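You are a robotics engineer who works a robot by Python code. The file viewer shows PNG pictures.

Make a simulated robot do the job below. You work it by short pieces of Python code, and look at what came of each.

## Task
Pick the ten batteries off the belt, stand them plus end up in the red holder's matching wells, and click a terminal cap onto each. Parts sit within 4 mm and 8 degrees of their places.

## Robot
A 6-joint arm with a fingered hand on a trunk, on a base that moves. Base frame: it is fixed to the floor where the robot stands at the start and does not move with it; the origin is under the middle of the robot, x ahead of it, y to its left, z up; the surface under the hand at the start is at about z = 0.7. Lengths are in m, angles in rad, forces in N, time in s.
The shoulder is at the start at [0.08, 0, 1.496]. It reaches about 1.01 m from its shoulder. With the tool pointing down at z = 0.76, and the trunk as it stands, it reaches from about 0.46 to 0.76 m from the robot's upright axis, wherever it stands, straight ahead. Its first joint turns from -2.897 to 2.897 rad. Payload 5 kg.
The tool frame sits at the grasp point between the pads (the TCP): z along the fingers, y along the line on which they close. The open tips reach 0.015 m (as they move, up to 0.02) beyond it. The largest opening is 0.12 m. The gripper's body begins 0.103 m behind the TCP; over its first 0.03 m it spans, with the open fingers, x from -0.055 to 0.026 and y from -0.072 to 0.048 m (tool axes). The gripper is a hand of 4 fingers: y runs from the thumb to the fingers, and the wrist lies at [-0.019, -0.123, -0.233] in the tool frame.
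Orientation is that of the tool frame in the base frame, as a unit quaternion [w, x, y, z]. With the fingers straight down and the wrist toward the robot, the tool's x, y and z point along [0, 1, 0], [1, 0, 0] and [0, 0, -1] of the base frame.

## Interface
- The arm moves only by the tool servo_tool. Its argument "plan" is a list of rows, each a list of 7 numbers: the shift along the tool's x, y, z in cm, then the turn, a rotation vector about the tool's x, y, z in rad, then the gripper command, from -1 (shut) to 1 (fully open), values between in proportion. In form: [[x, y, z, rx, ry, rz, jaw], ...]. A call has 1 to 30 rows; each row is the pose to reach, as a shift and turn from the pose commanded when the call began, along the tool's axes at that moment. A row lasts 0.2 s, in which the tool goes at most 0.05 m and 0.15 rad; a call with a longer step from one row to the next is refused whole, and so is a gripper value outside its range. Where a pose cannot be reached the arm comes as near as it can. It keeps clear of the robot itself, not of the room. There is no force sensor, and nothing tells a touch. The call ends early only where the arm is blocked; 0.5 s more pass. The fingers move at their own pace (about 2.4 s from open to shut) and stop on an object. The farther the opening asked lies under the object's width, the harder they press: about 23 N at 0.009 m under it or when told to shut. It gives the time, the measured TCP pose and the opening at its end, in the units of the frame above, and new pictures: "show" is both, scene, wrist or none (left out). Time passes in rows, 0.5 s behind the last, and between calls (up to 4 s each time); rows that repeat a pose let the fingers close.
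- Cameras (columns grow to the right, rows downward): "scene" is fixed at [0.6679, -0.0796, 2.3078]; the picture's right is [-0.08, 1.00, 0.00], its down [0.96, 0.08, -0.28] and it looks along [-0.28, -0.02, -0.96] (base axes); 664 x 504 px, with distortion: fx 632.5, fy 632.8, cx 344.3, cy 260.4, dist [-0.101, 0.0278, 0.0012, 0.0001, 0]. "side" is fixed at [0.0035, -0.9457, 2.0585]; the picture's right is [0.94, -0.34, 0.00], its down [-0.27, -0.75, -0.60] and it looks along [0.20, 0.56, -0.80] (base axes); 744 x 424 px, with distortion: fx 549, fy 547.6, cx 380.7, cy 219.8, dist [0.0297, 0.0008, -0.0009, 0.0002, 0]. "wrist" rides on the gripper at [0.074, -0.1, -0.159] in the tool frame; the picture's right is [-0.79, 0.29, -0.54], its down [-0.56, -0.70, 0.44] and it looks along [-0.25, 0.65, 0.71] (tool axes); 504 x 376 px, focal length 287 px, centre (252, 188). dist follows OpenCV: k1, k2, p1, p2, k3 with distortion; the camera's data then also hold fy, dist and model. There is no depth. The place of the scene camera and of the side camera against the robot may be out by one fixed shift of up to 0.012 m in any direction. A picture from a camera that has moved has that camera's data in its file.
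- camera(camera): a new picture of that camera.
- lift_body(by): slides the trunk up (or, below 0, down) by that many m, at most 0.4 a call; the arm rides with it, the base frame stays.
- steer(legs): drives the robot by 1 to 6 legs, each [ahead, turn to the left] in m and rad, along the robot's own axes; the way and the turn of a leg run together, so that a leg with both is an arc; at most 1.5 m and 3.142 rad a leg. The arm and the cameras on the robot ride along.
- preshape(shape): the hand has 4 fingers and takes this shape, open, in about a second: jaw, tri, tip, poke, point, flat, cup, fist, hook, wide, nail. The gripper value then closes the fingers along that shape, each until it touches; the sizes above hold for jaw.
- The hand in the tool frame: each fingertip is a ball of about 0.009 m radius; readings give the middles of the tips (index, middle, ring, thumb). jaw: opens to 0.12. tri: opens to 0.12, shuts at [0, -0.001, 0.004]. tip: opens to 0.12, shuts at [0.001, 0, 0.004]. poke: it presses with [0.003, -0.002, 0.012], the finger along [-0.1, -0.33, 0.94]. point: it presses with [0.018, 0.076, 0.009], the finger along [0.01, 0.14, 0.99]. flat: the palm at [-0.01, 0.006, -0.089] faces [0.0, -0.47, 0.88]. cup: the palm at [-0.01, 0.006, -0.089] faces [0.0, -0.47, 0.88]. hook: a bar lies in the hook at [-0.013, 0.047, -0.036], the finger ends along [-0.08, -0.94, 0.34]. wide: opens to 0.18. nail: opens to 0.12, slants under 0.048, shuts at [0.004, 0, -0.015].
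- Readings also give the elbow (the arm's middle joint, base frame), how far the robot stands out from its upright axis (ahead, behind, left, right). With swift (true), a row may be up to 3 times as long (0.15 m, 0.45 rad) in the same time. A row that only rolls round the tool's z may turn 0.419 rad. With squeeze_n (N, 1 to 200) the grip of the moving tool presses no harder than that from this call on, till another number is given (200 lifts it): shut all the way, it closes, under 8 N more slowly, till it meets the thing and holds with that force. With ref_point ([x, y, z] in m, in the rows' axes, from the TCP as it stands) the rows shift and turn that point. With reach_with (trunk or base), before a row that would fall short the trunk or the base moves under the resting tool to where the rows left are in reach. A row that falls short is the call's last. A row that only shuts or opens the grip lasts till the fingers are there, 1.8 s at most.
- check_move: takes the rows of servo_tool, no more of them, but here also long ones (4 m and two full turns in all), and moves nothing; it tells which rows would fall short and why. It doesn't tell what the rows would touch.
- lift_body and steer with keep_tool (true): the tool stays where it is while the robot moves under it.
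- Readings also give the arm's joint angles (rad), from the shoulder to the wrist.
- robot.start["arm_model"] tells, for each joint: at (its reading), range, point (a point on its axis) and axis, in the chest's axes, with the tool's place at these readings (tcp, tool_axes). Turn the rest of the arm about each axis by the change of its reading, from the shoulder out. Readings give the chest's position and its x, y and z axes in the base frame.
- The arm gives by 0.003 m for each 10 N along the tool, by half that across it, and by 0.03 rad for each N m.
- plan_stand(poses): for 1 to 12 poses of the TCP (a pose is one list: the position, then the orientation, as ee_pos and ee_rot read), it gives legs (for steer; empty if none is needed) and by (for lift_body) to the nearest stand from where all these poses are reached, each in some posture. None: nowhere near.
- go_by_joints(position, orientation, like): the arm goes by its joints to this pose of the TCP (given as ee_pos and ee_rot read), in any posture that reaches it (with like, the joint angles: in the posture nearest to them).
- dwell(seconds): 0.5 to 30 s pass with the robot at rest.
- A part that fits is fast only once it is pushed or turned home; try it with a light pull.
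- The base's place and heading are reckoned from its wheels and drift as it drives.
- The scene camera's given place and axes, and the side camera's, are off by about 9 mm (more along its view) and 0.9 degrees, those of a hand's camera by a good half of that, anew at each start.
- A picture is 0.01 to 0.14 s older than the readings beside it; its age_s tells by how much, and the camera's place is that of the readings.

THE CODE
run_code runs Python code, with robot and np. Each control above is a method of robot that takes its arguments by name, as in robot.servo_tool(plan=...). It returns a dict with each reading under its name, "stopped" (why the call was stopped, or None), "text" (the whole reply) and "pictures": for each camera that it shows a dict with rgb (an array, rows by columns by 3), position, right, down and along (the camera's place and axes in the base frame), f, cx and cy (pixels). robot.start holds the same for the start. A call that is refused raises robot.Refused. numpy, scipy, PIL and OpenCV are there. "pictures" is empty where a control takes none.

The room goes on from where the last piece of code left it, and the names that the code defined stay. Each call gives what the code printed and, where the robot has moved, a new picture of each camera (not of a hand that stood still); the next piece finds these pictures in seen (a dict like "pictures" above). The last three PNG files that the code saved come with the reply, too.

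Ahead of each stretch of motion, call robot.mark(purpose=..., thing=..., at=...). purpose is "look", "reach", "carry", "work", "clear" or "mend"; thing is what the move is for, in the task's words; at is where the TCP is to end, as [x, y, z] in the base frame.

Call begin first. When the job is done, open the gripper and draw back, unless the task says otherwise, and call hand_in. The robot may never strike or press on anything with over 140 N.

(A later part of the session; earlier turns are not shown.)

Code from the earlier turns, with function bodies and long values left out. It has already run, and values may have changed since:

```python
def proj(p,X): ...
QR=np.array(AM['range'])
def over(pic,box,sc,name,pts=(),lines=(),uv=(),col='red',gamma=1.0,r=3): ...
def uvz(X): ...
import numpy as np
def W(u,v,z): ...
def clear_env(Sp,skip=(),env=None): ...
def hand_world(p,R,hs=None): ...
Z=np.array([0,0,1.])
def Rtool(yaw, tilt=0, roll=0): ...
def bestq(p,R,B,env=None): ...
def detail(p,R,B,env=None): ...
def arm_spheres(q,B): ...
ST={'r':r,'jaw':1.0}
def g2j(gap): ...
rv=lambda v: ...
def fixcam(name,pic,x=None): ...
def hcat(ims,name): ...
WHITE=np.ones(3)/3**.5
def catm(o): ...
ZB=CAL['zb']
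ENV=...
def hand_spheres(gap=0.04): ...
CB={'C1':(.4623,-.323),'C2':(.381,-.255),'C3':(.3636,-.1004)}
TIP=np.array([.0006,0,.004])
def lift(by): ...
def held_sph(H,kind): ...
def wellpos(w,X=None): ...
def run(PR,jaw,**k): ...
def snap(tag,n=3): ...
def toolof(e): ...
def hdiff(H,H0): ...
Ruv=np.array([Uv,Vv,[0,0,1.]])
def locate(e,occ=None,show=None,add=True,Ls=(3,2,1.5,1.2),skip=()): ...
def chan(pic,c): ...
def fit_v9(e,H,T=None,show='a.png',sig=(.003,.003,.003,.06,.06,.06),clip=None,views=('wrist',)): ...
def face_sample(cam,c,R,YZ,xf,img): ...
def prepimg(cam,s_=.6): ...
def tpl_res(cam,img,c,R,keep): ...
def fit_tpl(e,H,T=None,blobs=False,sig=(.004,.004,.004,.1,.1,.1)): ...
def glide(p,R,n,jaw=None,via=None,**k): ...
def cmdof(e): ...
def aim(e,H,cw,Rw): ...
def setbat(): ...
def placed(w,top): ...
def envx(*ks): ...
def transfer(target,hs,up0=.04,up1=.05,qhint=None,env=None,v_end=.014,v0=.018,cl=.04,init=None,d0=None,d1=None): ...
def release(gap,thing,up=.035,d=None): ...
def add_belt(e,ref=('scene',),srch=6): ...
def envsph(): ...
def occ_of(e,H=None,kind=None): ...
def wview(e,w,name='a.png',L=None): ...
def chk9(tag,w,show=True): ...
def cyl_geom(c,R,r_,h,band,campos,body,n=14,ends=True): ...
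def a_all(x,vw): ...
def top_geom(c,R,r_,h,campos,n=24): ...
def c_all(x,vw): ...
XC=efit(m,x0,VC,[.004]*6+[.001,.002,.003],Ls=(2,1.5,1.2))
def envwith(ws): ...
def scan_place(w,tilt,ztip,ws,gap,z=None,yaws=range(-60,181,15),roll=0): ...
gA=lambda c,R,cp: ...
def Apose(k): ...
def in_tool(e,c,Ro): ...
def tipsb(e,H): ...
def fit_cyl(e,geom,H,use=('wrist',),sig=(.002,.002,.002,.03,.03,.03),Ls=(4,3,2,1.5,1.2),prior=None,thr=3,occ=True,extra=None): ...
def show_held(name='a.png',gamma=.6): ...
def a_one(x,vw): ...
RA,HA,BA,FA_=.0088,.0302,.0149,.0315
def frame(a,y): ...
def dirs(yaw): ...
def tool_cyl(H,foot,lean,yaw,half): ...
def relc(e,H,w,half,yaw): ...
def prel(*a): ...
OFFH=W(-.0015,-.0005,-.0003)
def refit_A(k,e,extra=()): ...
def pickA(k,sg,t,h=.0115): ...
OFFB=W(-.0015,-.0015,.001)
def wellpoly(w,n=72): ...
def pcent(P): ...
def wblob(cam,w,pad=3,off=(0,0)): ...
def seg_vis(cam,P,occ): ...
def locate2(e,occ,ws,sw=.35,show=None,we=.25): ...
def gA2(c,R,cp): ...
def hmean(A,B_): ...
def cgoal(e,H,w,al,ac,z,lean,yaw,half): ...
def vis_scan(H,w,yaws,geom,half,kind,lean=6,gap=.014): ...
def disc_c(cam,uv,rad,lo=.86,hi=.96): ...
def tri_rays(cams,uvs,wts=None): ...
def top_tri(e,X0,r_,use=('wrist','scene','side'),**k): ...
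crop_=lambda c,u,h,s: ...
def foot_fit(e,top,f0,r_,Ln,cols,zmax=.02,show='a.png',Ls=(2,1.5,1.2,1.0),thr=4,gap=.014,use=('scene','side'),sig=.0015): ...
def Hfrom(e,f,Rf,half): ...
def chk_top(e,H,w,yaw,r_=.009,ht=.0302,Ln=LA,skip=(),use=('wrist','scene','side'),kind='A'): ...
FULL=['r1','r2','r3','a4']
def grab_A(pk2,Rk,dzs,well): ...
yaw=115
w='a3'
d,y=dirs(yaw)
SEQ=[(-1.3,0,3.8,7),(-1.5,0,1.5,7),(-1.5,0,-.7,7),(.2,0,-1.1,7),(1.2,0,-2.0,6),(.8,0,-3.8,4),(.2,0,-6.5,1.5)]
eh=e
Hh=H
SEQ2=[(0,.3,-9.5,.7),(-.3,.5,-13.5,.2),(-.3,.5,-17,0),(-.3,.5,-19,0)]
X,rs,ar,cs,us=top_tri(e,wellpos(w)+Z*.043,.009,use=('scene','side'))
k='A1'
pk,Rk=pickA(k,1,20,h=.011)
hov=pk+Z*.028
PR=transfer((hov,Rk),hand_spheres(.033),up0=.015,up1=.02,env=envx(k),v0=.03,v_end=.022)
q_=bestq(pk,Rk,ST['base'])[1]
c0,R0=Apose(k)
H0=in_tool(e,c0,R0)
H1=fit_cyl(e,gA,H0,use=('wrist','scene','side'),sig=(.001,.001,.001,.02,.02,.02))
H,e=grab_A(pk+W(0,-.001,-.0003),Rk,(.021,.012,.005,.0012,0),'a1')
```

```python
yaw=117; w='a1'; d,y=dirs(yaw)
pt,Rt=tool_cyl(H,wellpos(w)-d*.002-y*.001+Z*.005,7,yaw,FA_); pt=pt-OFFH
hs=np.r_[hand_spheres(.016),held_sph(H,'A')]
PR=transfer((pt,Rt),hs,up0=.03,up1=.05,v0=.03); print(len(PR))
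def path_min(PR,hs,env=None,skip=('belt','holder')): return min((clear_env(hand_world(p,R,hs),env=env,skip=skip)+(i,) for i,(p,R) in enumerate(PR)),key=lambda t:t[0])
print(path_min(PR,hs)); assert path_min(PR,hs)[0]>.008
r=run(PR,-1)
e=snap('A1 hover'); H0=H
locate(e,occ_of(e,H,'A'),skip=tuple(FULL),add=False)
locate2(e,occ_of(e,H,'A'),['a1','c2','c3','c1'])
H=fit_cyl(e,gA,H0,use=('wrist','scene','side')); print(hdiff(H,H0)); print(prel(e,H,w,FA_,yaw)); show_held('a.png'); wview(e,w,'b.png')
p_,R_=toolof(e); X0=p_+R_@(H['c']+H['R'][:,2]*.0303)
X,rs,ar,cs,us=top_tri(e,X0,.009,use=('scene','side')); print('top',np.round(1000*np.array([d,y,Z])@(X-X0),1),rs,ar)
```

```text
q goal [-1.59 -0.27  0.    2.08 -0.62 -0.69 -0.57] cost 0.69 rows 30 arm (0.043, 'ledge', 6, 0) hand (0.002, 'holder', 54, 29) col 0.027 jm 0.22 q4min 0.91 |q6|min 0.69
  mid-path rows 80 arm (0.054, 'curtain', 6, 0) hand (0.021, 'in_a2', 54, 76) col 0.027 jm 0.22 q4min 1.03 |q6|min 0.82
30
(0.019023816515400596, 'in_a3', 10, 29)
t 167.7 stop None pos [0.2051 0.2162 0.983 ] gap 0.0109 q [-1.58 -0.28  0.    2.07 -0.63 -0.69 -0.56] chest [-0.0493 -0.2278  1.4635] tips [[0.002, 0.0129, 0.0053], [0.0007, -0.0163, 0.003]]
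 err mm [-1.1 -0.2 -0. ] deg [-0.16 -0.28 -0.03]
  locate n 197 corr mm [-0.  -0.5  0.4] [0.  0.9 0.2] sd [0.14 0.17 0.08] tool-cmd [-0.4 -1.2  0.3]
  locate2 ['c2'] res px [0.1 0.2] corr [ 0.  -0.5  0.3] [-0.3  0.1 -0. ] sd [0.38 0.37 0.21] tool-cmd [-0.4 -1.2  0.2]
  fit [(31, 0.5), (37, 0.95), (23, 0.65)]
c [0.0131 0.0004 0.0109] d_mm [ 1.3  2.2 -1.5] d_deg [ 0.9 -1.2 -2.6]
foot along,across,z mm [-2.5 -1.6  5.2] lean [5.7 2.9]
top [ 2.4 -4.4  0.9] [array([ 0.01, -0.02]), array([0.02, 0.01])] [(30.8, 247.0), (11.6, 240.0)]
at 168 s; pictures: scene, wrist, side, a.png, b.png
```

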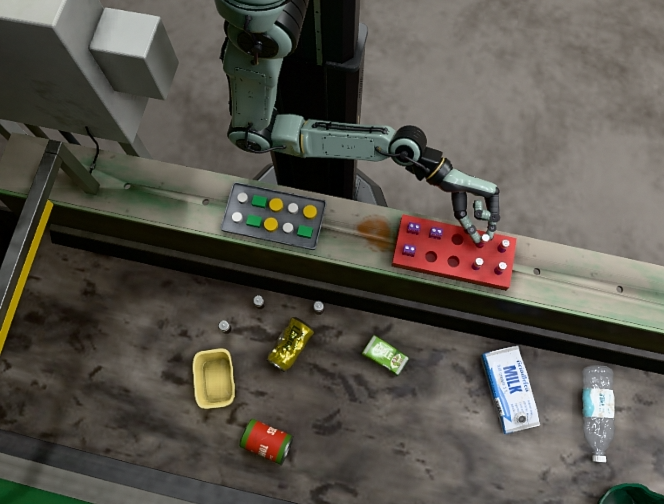

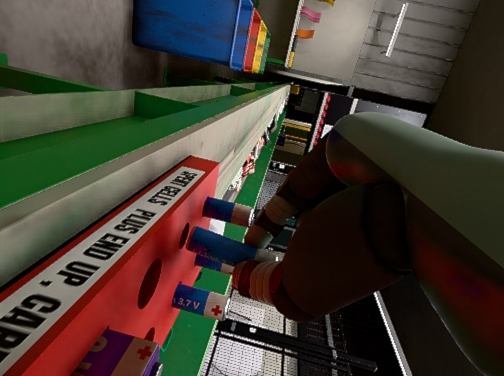

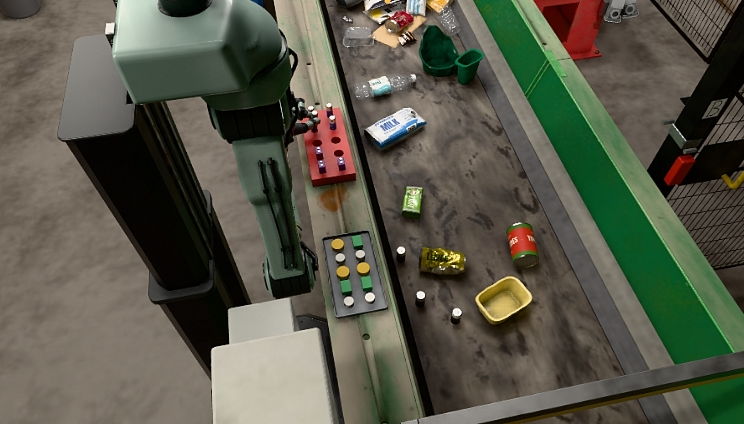

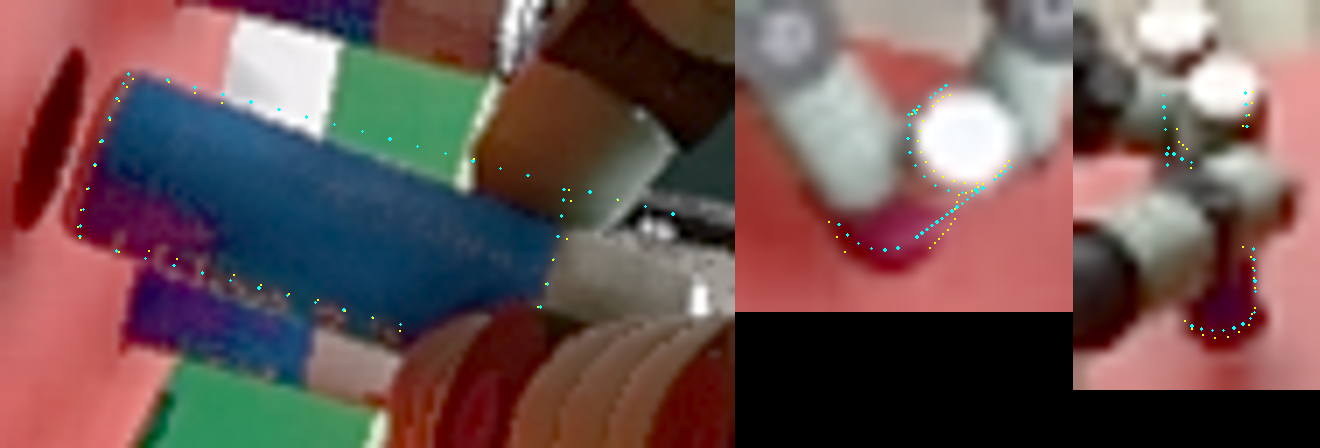

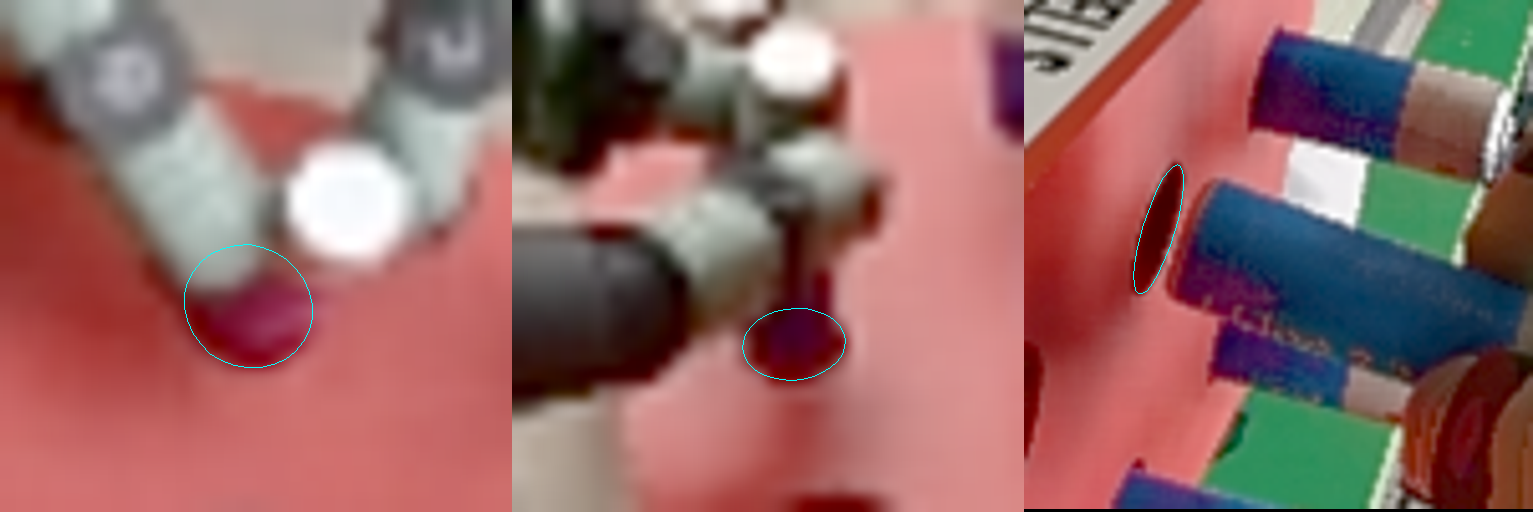

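```python
def fit_top(e,geom,H0,X,ht,**k):
    T=toolof(e); Xt=T[1].T@(X-T[0])
    pr=lambda x:(x[:3]+(rv(x[3:6])@H0['R'])[:,2]*ht-Xt)/.0003
    return fit_cyl(e,geom,H0,prior=pr,**k)
for Ls in ((2,1.5,1.2),(3,2,1.5,1.2)):
    H=fit_top(e,gA,H0,X,.0304,use=('wrist','scene','side'),Ls=Ls); print(hdiff(H,H0)); print(prel(e,H,w,FA_,yaw))
show_held('a.png')
```

```text
fit [(36, 0.53), (31, 0.86), (20, 0.66)]
c [ 0.0121 -0.0014  0.0124] d_mm [ 0.3  0.4 -0. ] d_deg [-0.8 -1.1  2. ]
foot along,across,z mm [-0.8 -0.7  5.2] lean [ 5.8 -1.9]
  fit [(36, 0.53), (30, 0.84), (20, 0.65)]
c [ 0.0121 -0.0014  0.0124] d_mm [ 0.3  0.4 -0. ] d_deg [-0.8 -1.   2. ]
foot along,across,z mm [-0.8 -0.7  5.2] lean [ 5.8 -1.9]
at 168 s; pictures: a.png
```

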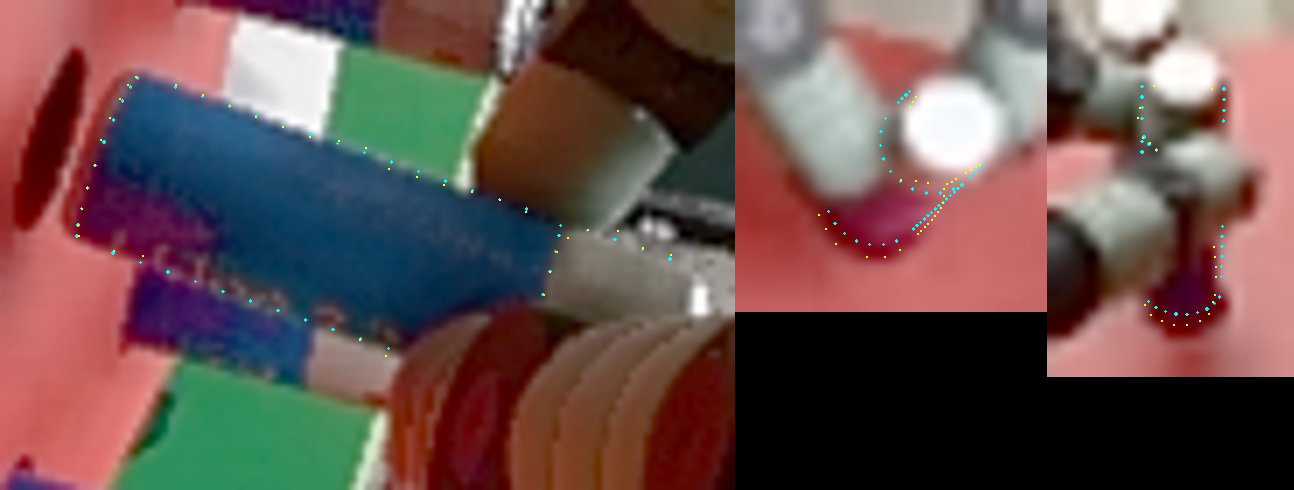

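```python
PR=[cgoal(e,H,w,*s,yaw,.0312) for s in SEQ[1:]]; eh=e; Hh=H
r=run(PR,-1)
e=snap('A1 in 6'); X=chk_top(e,H,w,yaw,use=('scene','side')); wview(e,w,'b.png')
if X[2]-wellpos(w)[2]<.0585:
    SEQ2=[(0,0,-9.5,.7),(-.3,0,-13.5,.2),(-.3,0,-17,0),(-.3,0,-19,0)]
    r=run([cgoal(eh,Hh,w,*s,yaw,.0312) for s in SEQ2],-1)
    e=snap('A1 down'); X,rs,ar,cs,us=top_tri(e,wellpos(w)+Z*.043,.009,use=('scene','side')); print('top',np.round(1000*np.array([d,y,Z])@(X-wellpos(w)),1),rs)
```

```text
t 169.4 stop None pos [0.2025 0.2189 0.9717] gap 0.0109 q [-1.63 -0.27  0.    2.   -0.8  -0.65 -0.45] chest [-0.0492 -0.2275  1.4635] tips [[0.002, 0.0129, 0.0053], [0.0007, -0.0163, 0.003]]
 err mm [-0.5  1.2  1. ] deg [ 0.    0.01 -0.16]
  locate n 152 corr mm [-0.7 -1.1 -0.1] [ 0.1  3.  -0.7] sd [0.2  0.49 0.07] tool-cmd [-1.1 -1.2  0.9]
  top - expected [1.1 1.6 0.5] top rel well [ 2.3  1.8 56. ] foot z ~-5.7 [-0.01  0.01 -0.01 -0.01]
t 170.4 stop None pos [0.1995 0.2179 0.9585] gap 0.0109 q [-1.64 -0.28  0.    1.96 -0.89 -0.62 -0.38] chest [-0.0493 -0.2277  1.4635] tips [[0.002, 0.0129, 0.0053], [0.0007, -0.0163, 0.003]]
 err mm [-1.9  0.8  0.5] deg [-0.43 -0.08 -0.32]
top [ 1.2  1.2 43.3] [array([ 0.01, -0.02]), array([0.03, 0.01])]
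at 170 s; pictures: scene, wrist, side, b.png
```

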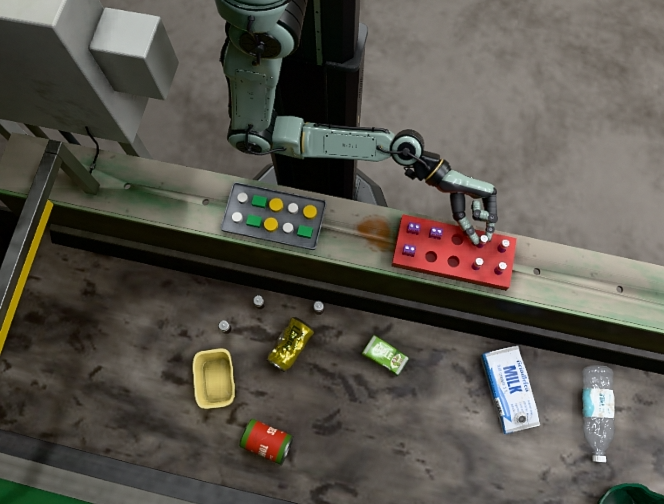

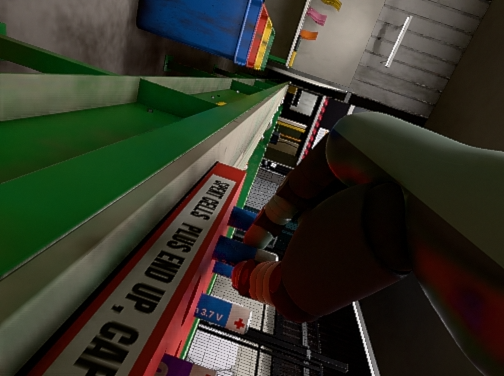

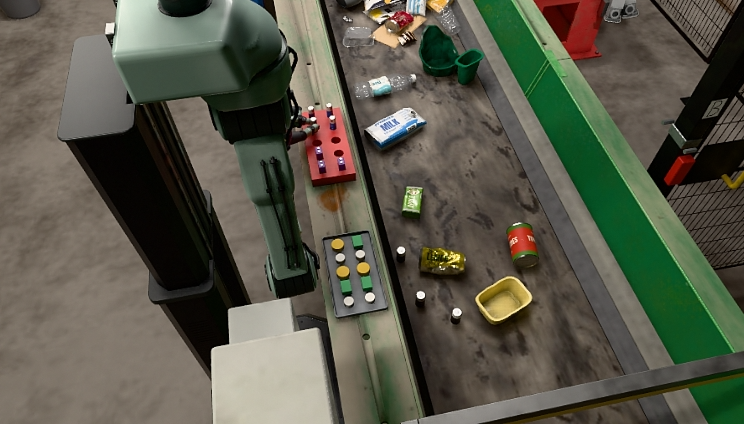

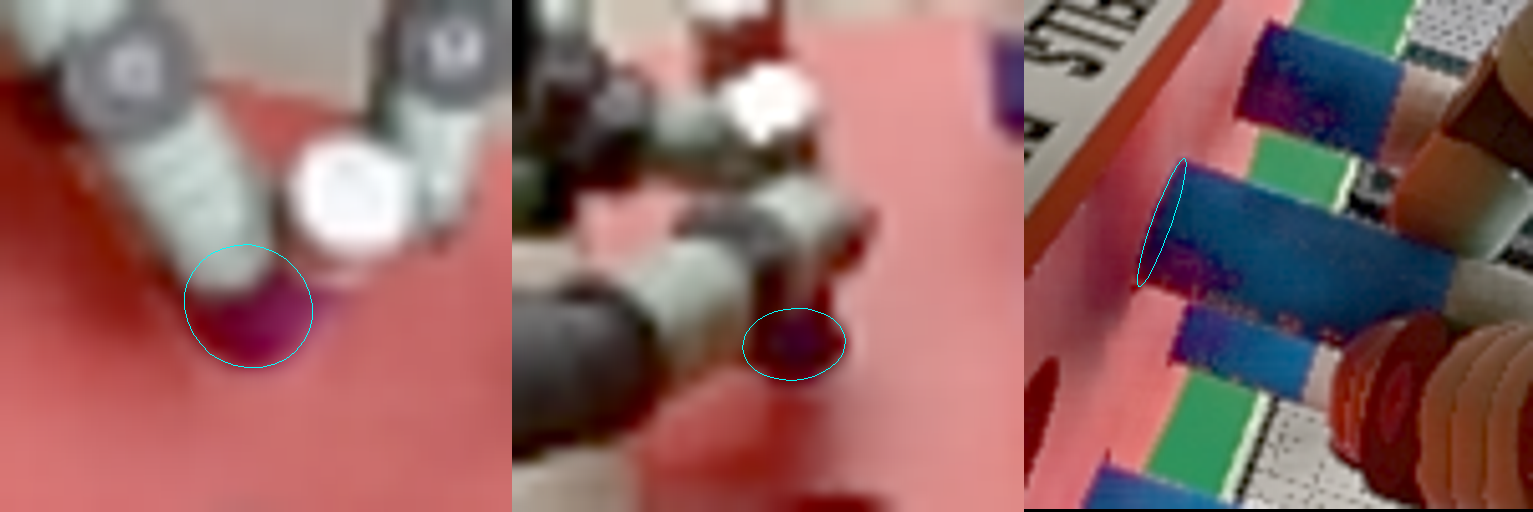

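```python
placed('a1',.975); FULL.append('a1')
print(XC,CB)
for kk in ('C1','C2','C3'):
    X,rs,ar,cs,us=top_tri(e,W(*CB[kk][:2],.748),.012,use=('scene','side'),lo=.7,hi=.9); print(kk,uvz(X),rs,ar)
ims=[]
for kk in ('C1','C2','C3'):
    for cn in ('scene','side'):
        c=fixcam(cn,e[cn]); u=proj(c,W(*CB[kk][:2],.73))[0].astype(int); ims.append(over(c,(u[0]-11,u[1]-11,u[0]+11,u[1]+11),12,None,gamma=.7))
hcat(ims,'a.png')
for kk in ('C3','C2','C1'):
  for zc in (1.46,1.505):
    B=np.r_[ST['base'][:3],zc]
    for t in (-20,0,20,35):
        o=[]
        for yw in range(-135,91,15):
            R=Rtool(np.radians(yw),np.radians(t)); p=W(*CB[kk][:2],.739)-R@TIP; sc,q=bestq(p,R,B)
            if sc>.3: o.append('%d:%.1f/%.0f'%(yw,sc,1000*clear_env(hand_world(p,R,hand_spheres(.04)),env=envx(kk))[0]))
        print(kk,zc,t,' '.join(o))
```

```text
[ 0.415  -0.385   0.3437 -0.3058  0.3456 -0.1525  0.0124  0.0232  0.0109] {'C1': (0.46319225433916295, -0.3254637362660936), 'C2': (0.3818799411419029, -0.2565393506943126), 'C3': (0.36300001530047765, -0.10448524895166342)}
C1 [ 0.4622 -0.3246  0.7471] [array([-0.12,  0.12]), array([-0.17, -0.05])] [(69.0, 177.6), (52.0, 243.4)]
C2 [ 0.3817 -0.2558  0.7472] [array([-0.06,  0.07]), array([-0.09, -0.03])] [(66.1, 162.0), (47.5, 247.0)]
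C3 [ 0.363  -0.104   0.7476] [array([-0.,  0.]), array([-0., -0.])] [(58.8, 173.0), (41.4, 242.8)]
C3 1.46 -20 60:0.4/-2 75:0.5/2 90:0.7/5
C3 1.46 0 -90:0.6/12 75:0.6/-25 90:0.7/-12
C3 1.46 20 -60:0.6/-2
C3 1.46 35 -60:0.3/-2 -45:0.3/-8
C3 1.505 -20 45:0.3/-7 60:0.7/-2 75:1.1/2 90:1.4/5
C3 1.505 0 -135:0.4/-9 -120:0.7/-3 -105:0.9/5 -90:0.6/12 60:0.4/-27 75:0.8/-25 90:1.1/-12
C3 1.505 20 -135:0.5/-9 -120:0.5/-1 -105:0.6/6 -90:0.7/13 -75:1.0/5 -60:0.6/-2
C3 1.505 35 -135:0.8/-8 -120:0.4/-1 -105:0.4/6 -90:0.8/11 -75:1.0/4 -60:1.1/-2 -45:0.3/-8
C2 1.46 -20 -135:0.5/2 45:0.3/5 60:0.5/16 75:0.7/25 90:0.8/24
C2 1.46 0 -120:0.5/14 -105:0.7/22 -90:0.7/23 -75:0.5/14 60:0.6/-25 75:0.7/-12 90:0.8/-3
C2 1.46 20 -90:0.6/30 -75:0.7/24 -60:0.6/17 -45:0.4/10
C2 1.46 35 -75:0.6/24 -60:0.5/17
C2 1.505 -20 -135:0.9/2 -120:0.5/-4 45:0.6/5 60:1.1/16 75:1.5/25 90:1.5/24
C2 1.505 0 -135:0.8/6 -120:1.1/14 -105:1.1/22 -90:0.9/23 -75:0.5/14 60:0.5/-25 75:1.0/-12 90:1.2/-3
C2 1.505 20 -135:0.5/9 -120:0.6/17 -105:0.9/25 -90:1.2/30 -75:1.2/24 -60:0.9/17 -45:0.4/10
C2 1.505 35 -135:0.8/10 -120:0.9/18 -105:0.9/25 -90:1.0/29 -75:1.2/24 -60:1.0/17 -45:0.6/11
C1 1.46 -20 -135:0.9/16 -120:0.6/26 -105:0.4/30 15:0.5/9 30:0.7/1 45:1.1/-3 60:1.6/-3 75:1.7/-3 90:1.0/0
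C1 1.46 0 -135:0.8/11 -120:1.2/20 -105:1.0/30 -90:0.8/30 -75:0.7/30 -60:0.7/30 -45:0.7/30 -30:0.6/21 -15:0.6/15 0:0.6/10 15:0.6/8 30:0.7/9 45:0.8/12 60:0.9/12 75:1.1/12 90:1.4/18
C1 1.46 20 -135:0.6/8 -120:0.7/13 -105:1.0/22 -90:1.4/30 -75:1.0/30 -60:0.8/29 -45:0.7/20 -30:0.6/14 -15:0.5/8 0:0.5/6 15:0.4/6 30:0.4/-5 45:0.3/-15 60:0.5/-13 75:0.6/-0 90:0.7/23
C1 1.46 35 -90:1.2/21 -75:1.5/29 -60:1.1/18 -45:0.6/10 -30:0.3/6
C1 1.505 -20 -135:1.6/16 -120:1.2/26 -105:0.8/30 -90:0.6/30 15:0.7/9 30:1.3/1 45:1.9/-3 60:1.2/-3
C1 1.505 0 -135:1.5/11 -120:1.8/20 -105:1.7/30 -90:1.4/30 -75:1.2/30 -60:1.1/30 -45:0.9/30 -30:0.9/21 -15:0.8/15 0:0.7/10 15:0.7/8 30:1.0/9 45:1.2/12 60:1.5/12 75:1.8/12 90:2.2/18
C1 1.505 20 -120:0.8/13 -105:1.6/22 -90:2.1/30 -75:1.9/30 -60:1.5/29 -45:1.2/20 -30:1.0/14 -15:0.8/8 0:0.7/6 15:0.6/6 30:0.3/-5 60:0.5/-13 75:0.9/-0 90:1.3/23
C1 1.505 35 -75:0.9/29 -60:1.9/18 -45:1.4/10 -30:0.9/6 -15:0.5/4
at 170 s; pictures: a.png
```

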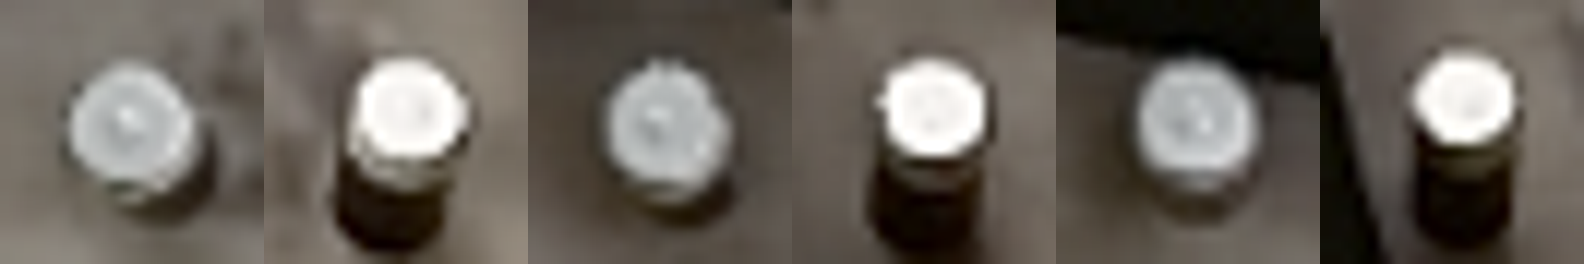

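```python
RC,HC,BC=.0125,.0232,.0109
gC=lambda c,R,cp:cyl_geom(c,R,RC,HC,BC,cp,-WHITE)
CT={'C1':(.4627,-.3250),'C2':(.3818,-.2561),'C3':(.3630,-.1042)}
def pickC(kk,yw,t,z=.7385):
    R=Rtool(np.radians(yw),np.radians(t)); return W(*CT[kk],z)-R@TIP+R[:,1]*.001,R
def Cpose(kk): return W(*CT[kk],ZB+.0238),np.eye(3)
base0=ST['base'].copy(); ENV0=dict(ENV)
ST['base']=np.r_[base0[:3],1.505]
p,R=pickC('C3',-90,20); Hp=dict(c=R.T@(Cpose('C3')[0]-p),R=R.T)
try:
    for w_,ws in (('c3',[]),('c1',['c3']),('c2',['c3','c1'])):
        ENV.update(envwith(ws)); print(w_); vis_scan(Hp,w_,[15,30,45,60,120,135,150],gC,.0238,'C',gap=.02)
finally:
    ST['base']=base0; ENV.clear(); ENV.update(ENV0)
```

```text
c3
15 sc 0.76 [-1.47  0.15  0.    1.83 -0.72 -1.85  0.87] scene,side,wrist low/all ['0/0', '23/45', '22/42'] clr 0.009
30 sc 1.50 [-1.45  0.07  0.    1.93 -0.65 -1.71  0.66] scene,side,wrist low/all ['0/0', '20/39', '22/42'] clr 0.009
45 sc 1.63 [-1.4   0.01  0.    2.01 -0.53 -1.56  0.42] scene,side,wrist low/all ['3/6', '19/35', '22/42'] clr 0.005
60 sc 1.58 [-1.33 -0.05  0.    2.06 -0.37 -1.44  0.15] scene,side,wrist low/all ['14/18', '21/36', '22/42'] clr -0.006
120 sc 1.86 [-0.98 -0.    0.    2.02  0.47 -1.51 -1.1 ] scene,side,wrist low/all ['12/27', '0/0', '22/42'] clr 0.005
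135 sc 1.83 [-0.93  0.06  0.    1.94  0.6  -1.64 -1.35] scene,side,wrist low/all ['9/23', '0/0', '22/42'] clr 0.009
150 sc 1.12 [-0.91  0.14  0.    1.85  0.69 -1.78 -1.57] scene,side,wrist low/all ['0/0', '0/0', '22/42'] clr 0.009
c1
15 sc 0.70 [-1.45  0.03  0.    1.98 -0.72 -1.87  0.84] scene,side,wrist low/all ['0/0', '23/45', '22/42'] clr 0.001
30 sc 1.48 [-1.43 -0.05  0.    2.07 -0.64 -1.71  0.63] scene,side,wrist low/all ['0/0', '20/39', '22/42'] clr 0.002
45 sc 1.41 [-1.38 -0.12  0.    2.14 -0.52 -1.56  0.4 ] scene,side,wrist low/all ['2/2', '19/35', '22/42'] clr 0.004
60 sc 1.26 [-1.29 -0.17  0.    2.19 -0.35 -1.42  0.12] scene,side,wrist low/all ['14/22', '20/35', '22/42'] clr -0.006
120 sc 1.51 [-0.89 -0.1   0.    2.12  0.51 -1.55 -1.17] scene,side,wrist low/all ['12/34', '0/0', '22/42'] clr 0.000
135 sc 1.54 [-0.84 -0.03  0.    2.05  0.64 -1.7  -1.41] scene,side,wrist low/all ['10/24', '0/0', '22/42'] clr 0.007
150 sc 0.79 [-0.82  0.04  0.    1.96  0.71 -1.85 -1.61] scene,side,wrist low/all ['1/1', '0/0', '22/42'] clr -0.002
c2
15 sc 0.37 [-1.59  0.14  0.    1.84 -0.74 -1.93  0.96] scene,side,wrist low/all ['0/0', '20/44', '22/42'] clr -0.003
30 sc 1.11 [-1.58  0.07  0.    1.93 -0.69 -1.79  0.76] scene,side,wrist low/all ['1/1', '19/39', '22/42'] clr 0.005
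45 sc 1.46 [-1.55 -0.01  0.    2.02 -0.59 -1.64  0.53] scene,side,wrist low/all ['5/5', '17/34', '22/42'] clr 0.005
60 sc 1.47 [-1.49 -0.07  0.    2.08 -0.45 -1.49  0.28] scene,side,wrist low/all ['16/25', '18/33', '22/42'] clr -0.006
120 sc 1.62 [-1.11 -0.07  0.    2.09  0.4  -1.46 -0.99] scene,side,wrist low/all ['12/34', '0/0', '22/42'] clr 0.000
135 sc 1.85 [-1.05 -0.01  0.    2.02  0.56 -1.59 -1.25] scene,side,wrist low/all ['10/24', '0/0', '22/42'] clr 0.007
150 sc 1.36 [-1.02  0.06  0.    1.94  0.66 -1.73 -1.48] scene,side,wrist low/all ['7/8', '0/0', '22/42'] clr 0.007
at 170 s; pictures: none, as the robot has not moved
```

```python
p,R=ST['cmd']; robot.mark(purpose='clear',thing='blue battery',at=list(map(float,p+Z*.045)))
run([(p-Z*.001,R)]*2,[-1,g2j(.031)])
lift(.045)
k='C3'; pk,Rk=pickC(k,-90,20); pk=pk-OFFB; hov=pk+Z*.03; print(detail(pk,Rk,ST['base']))
PR=transfer((hov,Rk),hand_spheres(.04),up0=.01,up1=.06,env=ENV,v0=.03,v_end=.022); print(len(PR)); print(path_min(PR,hand_spheres(.04)))
print(clear_env(hand_world(pk+OFFB,Rk,hand_spheres(.04)),env=envx(k)),ENV['skirt'],ENV['ledge'])
```

```text
t 172.2 stop None pos [0.2002 0.2177 0.9573] gap 0.0318 q [-1.64 -0.28  0.    1.95 -0.89 -0.62 -0.37] chest [-0.0493 -0.2277  1.4635] tips [[0.0015, 0.0248, 0.0052], [-0.0006, -0.0262, 0.0031]]
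 err mm [-1.2  0.6  0.3] deg [-0.43 -0.08 -0.32]
t 173.3 stop None pos [0.202  0.2174 1.0022] gap 0.0317 q [-1.64 -0.28  0.    1.96 -0.88 -0.63 -0.39] chest [-0.0483 -0.2269  1.5062] tips [[0.0015, 0.0248, 0.0052], [-0.0006, -0.0262, 0.0031]]
sc 0.78 z 1.51 q [-0.61  0.25  0.    0.97 -0.35 -1.85  2.08] env 0.071 ledge/13 col 0.090
  q goal [-0.61  0.21  0.    1.12 -0.37 -1.96  2.04] cost 0.38 rows 35 arm (0.085, 'tray', 11, 34) hand (0.014, 'C3', 9, 34) col 0.044 jm -0.11 q4min 1.12 |q6|min 0.63
  mid-path rows 80 arm (0.102, 'tray', 9, 79) hand (0.029, 'in_a1', 0, 0) col 0.044 jm -0.13 q4min 1.36 |q6|min 0.64
35
(0.013564720635526472, 'C3', 9, 34)
(0.012636184427528428, 'skirt', 0) (array([0.315 , 0.    , 0.6225]), array([0.025 , 2.    , 0.1225]), 0) (array([0.207, 0.   , 0.701]), array([0.083, 2.   , 0.201]), 0)
at 173 s; pictures: scene, wrist, side
```

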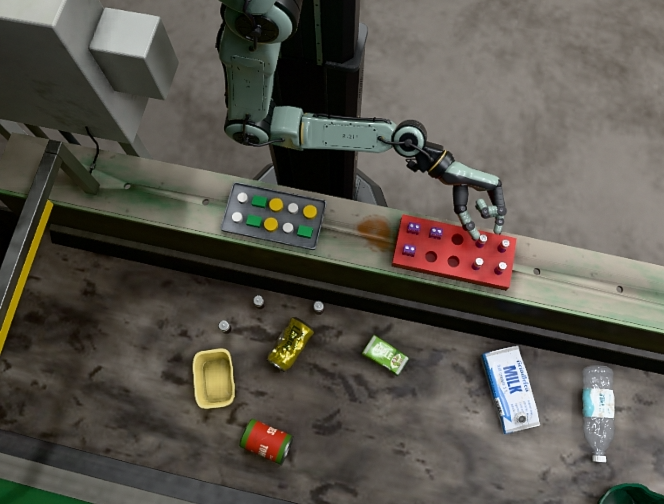

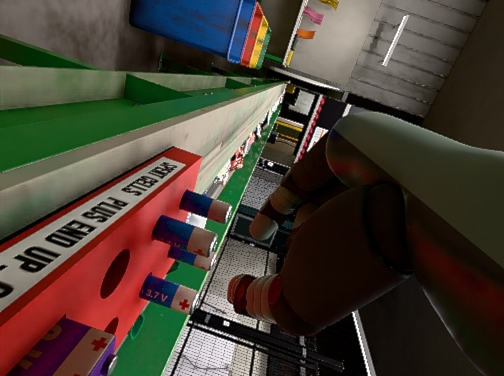

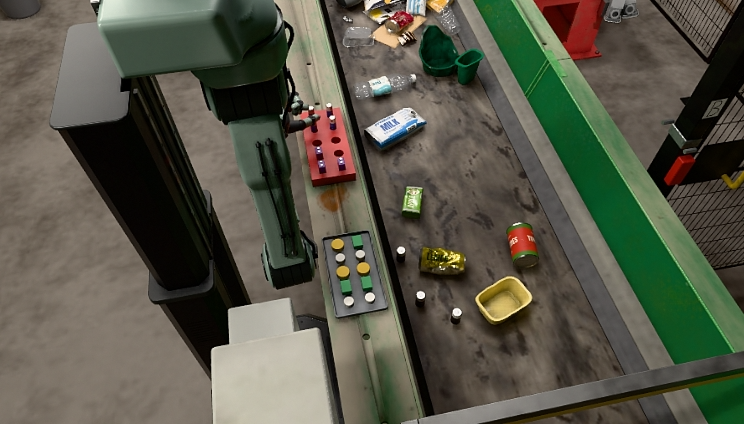

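```python
eA1=snap('a1 placed')
print(QR)
for t in (10,15,20,25,30):
    p,R=pickC(k,-90,t); print(t,[detail(p+Z*dz,R,ST['base'])[:70] for dz in (0,.03)],clear_env(hand_world(p,R,hand_spheres(.04)),env=envx(k)))
for up1 in (.02,.005):
    PR=transfer((hov,Rk),hand_spheres(.04),up0=.01,up1=up1,env=ENV,v0=.03,v_end=.022); print(len(PR)); print(path_min(PR,hand_spheres(.04)))
```

```text
[[-2.8623  2.8623]
 [-1.1519  2.1642]
 [ 0.      0.    ]
 [ 0.0349  2.5656]
 [-2.8623  2.8623]
 [-2.0071  2.0071]
 [-3.002   3.002 ]]
10 ['sc 0.94 z 1.51 q [-0.67  0.13  0.    1.15 -0.41 -1.82  2.19] env 0.053', 'sc 0.48 z 1.51 q [-0.67  0.11  0.    1.28 -0.42 -1.91  2.15] env 0.074'] (0.012609115348192677, 'skirt', 0)
15 ['sc 0.82 z 1.51 q [-0.64  0.18  0.    1.08 -0.38 -1.84  2.13] env 0.065', 'sc 0.34 z 1.51 q [-0.64  0.15  0.    1.22 -0.39 -1.94  2.09] env 0.082'] (0.012620444504226534, 'skirt', 0)
20 ['sc 0.74 z 1.51 q [-0.61  0.24  0.    0.99 -0.36 -1.86  2.08] env 0.071', 'sc 0.23 z 1.51 q [-0.61  0.2   0.    1.14 -0.37 -1.96  2.04] env 0.085'] (0.012636184427528428, 'skirt', 0)
25 ['sc 0.72 z 1.51 q [-0.58  0.3   0.    0.87 -0.33 -1.86  2.03] env 0.079', 'sc 0.15 z 1.51 q [-0.58  0.26  0.    1.04 -0.35 -1.98  1.99] env 0.090'] (0.012656215327778029, 'skirt', 0)
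30 ['sc 0.79 z 1.51 q [-0.56  0.38  0.    0.72 -0.31 -1.85  1.99] env 0.089', 'sc 0.13 z 1.51 q [-0.56  0.32  0.    0.92 -0.33 -1.98  1.95] env 0.096'] (0.0126803847577294, 'skirt', 0)
  q goal [-0.61  0.21  0.    1.12 -0.37 -1.96  2.04] cost 0.40 rows 33 arm (0.085, 'tray', 11, 32) hand (0.014, 'C3', 9, 32) col 0.043 jm 0.00 q4min 1.12 |q6|min 0.63
  mid-path rows 80 arm (0.086, 'in_r2', 8, 62) hand (0.029, 'in_a1', 0, 0) col 0.043 jm -0.01 q4min 1.21 |q6|min 0.64
33
(0.01356472063552659, 'C3', 9, 32)
  q goal [-0.61  0.21  0.    1.12 -0.37 -1.96  2.04] cost 0.41 rows 33 arm (0.078, 'in_r2', 8, 24) hand (0.014, 'C3', 9, 32) col 0.043 jm 0.04 q4min 1.12 |q6|min 0.63
  mid-path rows 80 arm (0.078, 'in_r2', 8, 61) hand (0.017, 'C3', 9, 79) col 0.043 jm 0.03 q4min 1.14 |q6|min 0.64
33
(0.01356472063552659, 'C3', 9, 32)
at 173 s; pictures: none, as the robot has not moved
```

```python
for zc in (1.52,1.535,1.55):
    B=np.r_[ST['base'][:3],zc]
    for kk in ('C3','C2','C1'):
      for t in (15,20):
        p,R=pickC(kk,-90,t); print(zc,kk,t,[detail(p+Z*dz,R,B)[:72] for dz in (0,.04)])
    p,R=pickC('C3',-90,20); Hp=dict(c=R.T@(Cpose('C3')[0]-p),R=R.T)
    for w_ in ('c3','c1','c2'): print('   ',w_,detail(*tool_cyl(Hp,wellpos(w_)+Z*.005,5,38,.0238),B))
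```

```text
1.52 C3 15 ['sc 1.08 z 1.52 q [-0.64  0.21  0.    1.   -0.38 -1.79  2.15] env 0.069 l', 'sc 0.41 z 1.52 q [-0.64  0.16  0.    1.2  -0.39 -1.93  2.1 ] env 0.094 l']
1.52 C3 20 ['sc 1.02 z 1.52 q [-0.61  0.27  0.    0.9  -0.35 -1.8   2.1 ] env 0.077 l', 'sc 0.30 z 1.52 q [-0.61  0.21  0.    1.11 -0.37 -1.95  2.04] env 0.097 t']
1.52 C2 15 ['sc 1.48 z 1.52 q [-0.27  0.06  0.    1.19 -0.55 -1.68  1.82] env 0.059 t', 'sc 1.10 z 1.52 q [-0.27  0.02  0.    1.36 -0.56 -1.79  1.75] env 0.079 t']
1.52 C2 20 ['sc 1.48 z 1.52 q [-0.26  0.12  0.    1.1  -0.54 -1.71  1.78] env 0.065 t', 'sc 0.89 z 1.52 q [-0.26  0.07  0.    1.29 -0.56 -1.83  1.7 ] env 0.082 t']
1.52 C1 15 ['sc 2.26 z 1.52 q [-0.07  0.26  0.    0.93 -0.63 -1.52  1.7 ] env 0.095 t', 'sc 1.85 z 1.52 q [-0.07  0.2   0.    1.14 -0.63 -1.64  1.61] env 0.101 t']
1.52 C1 20 ['sc 1.81 z 1.52 q [-0.07  0.34  0.    0.79 -0.62 -1.54  1.68] env 0.109 t', 'sc 1.68 z 1.52 q [-0.07  0.27  0.    1.03 -0.62 -1.67  1.58] env 0.110 t']
    c3 sc 1.63 z 1.52 q [-1.44  0.03  0.    1.93 -0.61 -1.6   0.56] env 0.144 tray/5 col 0.055
    c1 sc 1.46 z 1.52 q [-1.42 -0.09  0.    2.06 -0.6  -1.6   0.54] env 0.143 tray/5 col 0.048
    c2 sc 1.44 z 1.52 q [-1.58  0.03  0.    1.94 -0.65 -1.68  0.66] env 0.146 tray/5 col 0.048
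1.535 C3 15 ['sc 1.37 z 1.53 q [-0.64  0.23  0.    0.92 -0.37 -1.73  2.18] env 0.068 l', 'sc 0.65 z 1.53 q [-0.64  0.17  0.    1.13 -0.39 -1.88  2.12] env 0.094 l']
1.535 C3 20 ['sc 1.34 z 1.53 q [-0.61  0.3   0.    0.8  -0.35 -1.74  2.12] env 0.084 l', 'sc 0.56 z 1.53 q [-0.61  0.23  0.    1.04 -0.36 -1.9   2.06] env 0.104 l']
1.535 C2 15 ['sc 1.67 z 1.53 q [-0.27  0.08  0.    1.12 -0.55 -1.63  1.85] env 0.067 t', 'sc 1.30 z 1.53 q [-0.27  0.03  0.    1.3  -0.56 -1.75  1.78] env 0.086 t']
1.535 C2 20 ['sc 1.72 z 1.53 q [-0.26  0.14  0.    1.02 -0.54 -1.66  1.81] env 0.073 t', 'sc 1.10 z 1.53 q [-0.26  0.09  0.    1.22 -0.55 -1.79  1.73] env 0.090 t']
1.535 C1 15 ['sc 1.95 z 1.53 q [-0.07  0.29  0.    0.83 -0.63 -1.46  1.74] env 0.107 t', 'sc 2.07 z 1.53 q [-0.07  0.22  0.    1.06 -0.62 -1.59  1.65] env 0.113 t']
1.535 C1 20 ['sc 1.41 z 1.53 q [-0.07  0.38  0.    0.67 -0.62 -1.47  1.73] env 0.127 t', 'sc 1.91 z 1.53 q [-0.07  0.29  0.    0.95 -0.62 -1.62  1.62] env 0.123 t']
    c3 sc 1.61 z 1.53 q [-1.44  0.02  0.    1.89 -0.61 -1.57  0.58] env 0.158 tray/5 col 0.055
    c1 sc 1.44 z 1.53 q [-1.42 -0.1   0.    2.03 -0.6  -1.56  0.56] env 0.157 tray/5 col 0.048
    c2 sc 1.44 z 1.53 q [-1.58  0.02  0.    1.9  -0.65 -1.65  0.69] env 0.160 tray/5 col 0.048
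1.55 C3 15 ['sc 1.68 z 1.55 q [-0.64  0.26  0.    0.82 -0.37 -1.67  2.2 ] env 0.068 l', 'sc 0.90 z 1.55 q [-0.64  0.19  0.    1.06 -0.38 -1.83  2.14] env 0.094 l']
1.55 C3 20 ['sc 1.44 z 1.55 q [-0.61  0.34  0.    0.68 -0.34 -1.66  2.15] env 0.084 l', 'sc 0.83 z 1.55 q [-0.61  0.25  0.    0.96 -0.35 -1.84  2.08] env 0.106 l']
1.55 C2 15 ['sc 1.85 z 1.55 q [-0.27  0.1   0.    1.04 -0.55 -1.58  1.88] env 0.074 t', 'sc 1.51 z 1.55 q [-0.27  0.05  0.    1.24 -0.55 -1.7   1.8 ] env 0.094 t']
1.55 C2 20 ['sc 1.98 z 1.55 q [-0.26  0.17  0.    0.94 -0.54 -1.61  1.84] env 0.082 t', 'sc 1.33 z 1.55 q [-0.26  0.11  0.    1.15 -0.54 -1.74  1.76] env 0.097 t']
1.55 C1 15 ['sc 1.57 z 1.55 q [-0.07  0.33  0.    0.72 -0.63 -1.4   1.79] env 0.121 t', 'sc 2.30 z 1.55 q [-0.07  0.24  0.    0.99 -0.62 -1.55  1.68] env 0.124 t']
1.55 C1 20 ['sc 0.86 z 1.55 q [-0.07  0.44  0.    0.51 -0.63 -1.39  1.79] env 0.146 l', 'sc 2.03 z 1.55 q [-0.07  0.31  0.    0.86 -0.62 -1.57  1.65] env 0.137 t']
    c3 sc 1.60 z 1.55 q [-1.44  0.02  0.    1.86 -0.61 -1.53  0.61] env 0.173 tray/5 col 0.054
    c1 sc 1.43 z 1.55 q [-1.42 -0.11  0.    1.99 -0.6  -1.52  0.59] env 0.172 tray/5 col 0.047
    c2 sc 1.44 z 1.55 q [-1.58  0.01  0.    1.87 -0.65 -1.61  0.72] env 0.174 tray/5 col 0.048
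at 173 s; pictures: none, as the robot has not moved
```

```python
robot.mark(purpose='reach',thing='black battery',at=list(map(float,pk)))
lift(.035)
hov=pk+Z*.028
PR=transfer((hov,Rk),hand_spheres(.04),up0=.002,up1=.025,env=ENV,v0=.035,v_end=.022); print(len(PR)); pm=path_min(PR,hand_spheres(.04)); print(pm)
assert pm[0]>.01
r=run(PR,g2j(.039))
e=snap('C3 hover'); c0,R0=Cpose(k); H0=in_tool(e,c0,R0)
def gC2(c,R,cp): return catm([gC(c,R,cp),top_geom(c,R,RC,HC,cp)])
H1=fit_cyl(e,gC,H0,use=('wrist','scene','side'),sig=(.001,.001,.001,.005,.005,.005)); print(hdiff(H1,H0)); print(tipsb(e,H1)); show_held('a.png')
print('tool-cmd',1000*Ruv@(toolof(e)[0]-e['cmd'][0]), 'fit corr', -1000*Ruv@toolof(e)[1]@(H1['c']-H0['c']))
```

```text
t 174.4 stop None pos [0.2006 0.2187 1.037 ] gap 0.0317 q [-1.64 -0.28  0.    1.96 -0.89 -0.62 -0.38] chest [-0.0483 -0.2274  1.5421] tips [[0.0015, 0.0248, 0.0052], [-0.0006, -0.0262, 0.0031]]
  q goal [-0.61  0.26  0.    0.93 -0.35 -1.83  2.09] cost 0.39 rows 33 arm (0.088, 'in_r2', 8, 23) hand (0.012, 'C3', 9, 32) col 0.044 jm 0.10 q4min 0.93 |q6|min 0.64
  mid-path rows 80 arm (0.088, 'in_r2', 8, 63) hand (0.033, 'C3', 9, 79) col 0.044 jm 0.09 q4min 1.07 |q6|min 0.62
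33
(0.012234947790730302, 'C3', 9, 32)
t 180.9 stop None pos [ 0.3508 -0.1345  0.8023] gap 0.0381 q [-0.65  0.21  0.    1.11 -0.4  -1.91  1.98] chest [-0.0483 -0.2277  1.5421] tips [[0.0011, 0.0297, 0.0053], [-0.0003, -0.0306, 0.0028]]
t 181.9 stop None pos [ 0.3459 -0.1459  0.7723] gap 0.0381 q [-0.61  0.26  0.    0.93 -0.35 -1.83  2.09] chest [-0.0485 -0.2277  1.5421] tips [[0.0011, 0.0297, 0.0053], [-0.0003, -0.0306, 0.0028]]
 err mm [-2.3 -1.   2.8] deg [-0.03  0.08 -0.01]
  fit [(40, 0.49), (0, 0), (18, 0.38)]
c [ 0.016 -0.001  0.045] d_mm [-0.7 -1.1 -0.2] d_deg [-0.5 -0.3  0.2]
[[-0.0048 -0.0307  0.0421]
 [ 0.003   0.0291  0.0455]]
tool-cmd [-2.3936 -0.32    2.5437] fit corr [ 0.5467 -1.1309 -0.4387]
at 182 s; pictures: scene, wrist, side, a.png
```

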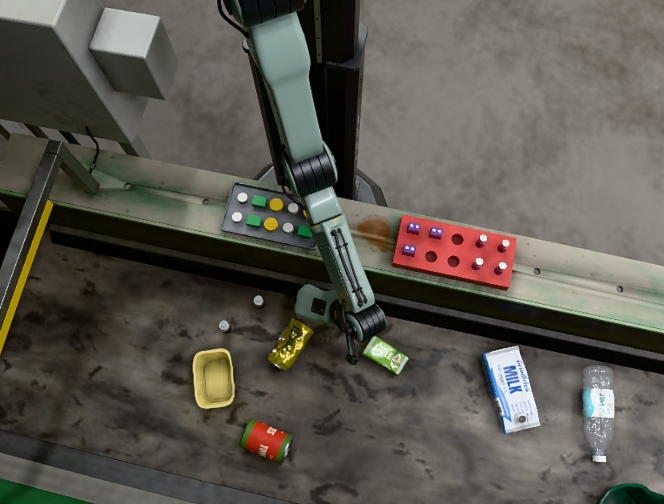

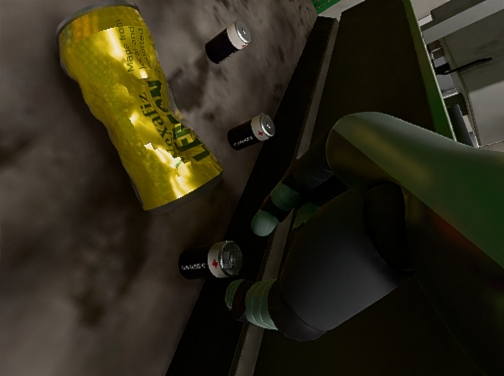

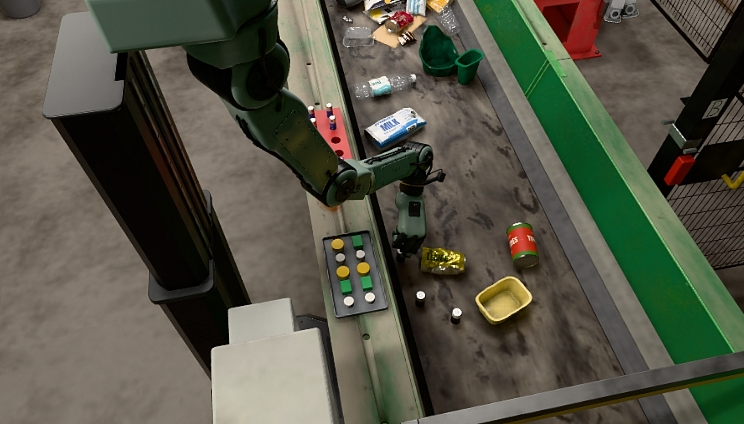

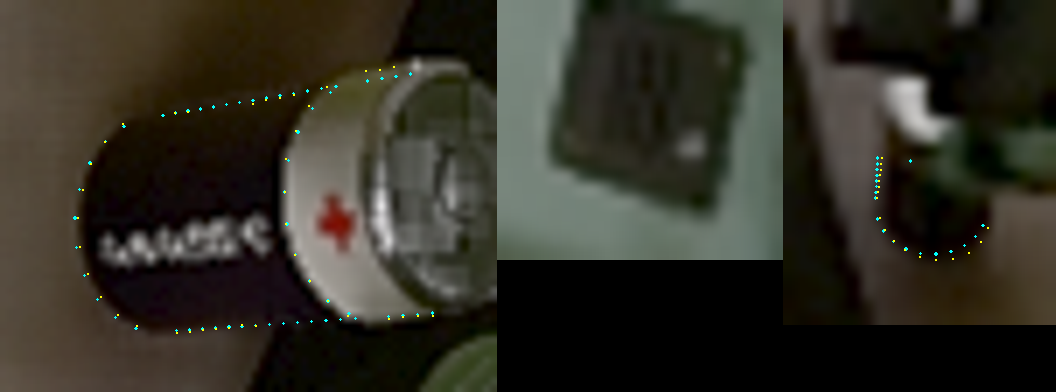

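```python
def grab_C(pk2,Rk,dzs,well,Hs):
    r=run([(pk2+Z*dz,Rk) for dz in dzs]+[(pk2,Rk)],[g2j(.039)]*len(dzs)+[-1],squeeze_n=15)
    e0=snap('shut'); c0,R0=Cpose(k); H0=in_tool(e0,c0,R0); H0['c']=H0['c']+Hs
    H1=fit_cyl(e0,gC,H0,use=('wrist','scene','side'),sig=(.0015,.0015,.0015,.03,.03,.03)); print(hdiff(H1,H0)); print(tipsb(e0,H1)@Ruv.T)
    assert r['finger_gap']>.012
    robot.mark(purpose='carry',thing='black battery',at=list(map(float,wellpos(well)+[0,0,.025])))
    r=run([(pk2+Z*dz,Rk) for dz in (.002,.008,.016,.024)],-1)
    e=snap('lifted'); H=fit_cyl(e,gC,H1,use=('wrist','scene','side')); print(hdiff(H,H1)); print(tipsb(e,H)@Ruv.T); show_held('a.png'); return H,e
H,e=grab_C(pk+W(.0007,0,-.0013),Rk,(.022,.012,.005,.001,0),'c3',H1['c']-H0['c'])
```

```text
t 184.5 stop None pos [ 0.3481 -0.1456  0.7415] gap 0.0223 q [-0.61  0.33  0.    0.72 -0.34 -1.69  2.14] chest [-0.0484 -0.2276  1.5421] tips [[0.0018, 0.0185, 0.0052], [-0.0001, -0.0213, 0.0039]]
 err mm [-0.8 -0.7  1.3] deg [-0.03  0.08 -0.01]
  fit [(34, 0.32), (0, 0), (6, 0.09)]
c [ 0.0052 -0.0011  0.0165] d_mm [ 2.2 -0.2 -0.2] d_deg [ 0.6 -1.6 -0.2]
[[ 0.0004 -0.0195  0.012 ]
 [-0.001   0.0203  0.0134]]
t 185.7 stop None pos [ 0.3464 -0.1449  0.7662] gap 0.0222 q [-0.61  0.27  0.    0.9  -0.35 -1.8   2.1 ] chest [-0.0485 -0.2276  1.5421] tips [[0.0018, 0.0185, 0.0052], [-0.0001, -0.0213, 0.0039]]
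 err mm [-2.5  0.   2. ] deg [-0.05  0.08 -0.12]
  fit [(31, 0.25), (0, 0), (6, 0.13)]
c [ 0.0051 -0.0007  0.017 ] d_mm [-0.1  0.4  0.5] d_deg [-0.6 -0.3  0.2]
[[ 0.0006 -0.0192  0.0122]
 [-0.0008  0.0206  0.014 ]]
at 186 s; pictures: scene, wrist, side, a.png
```

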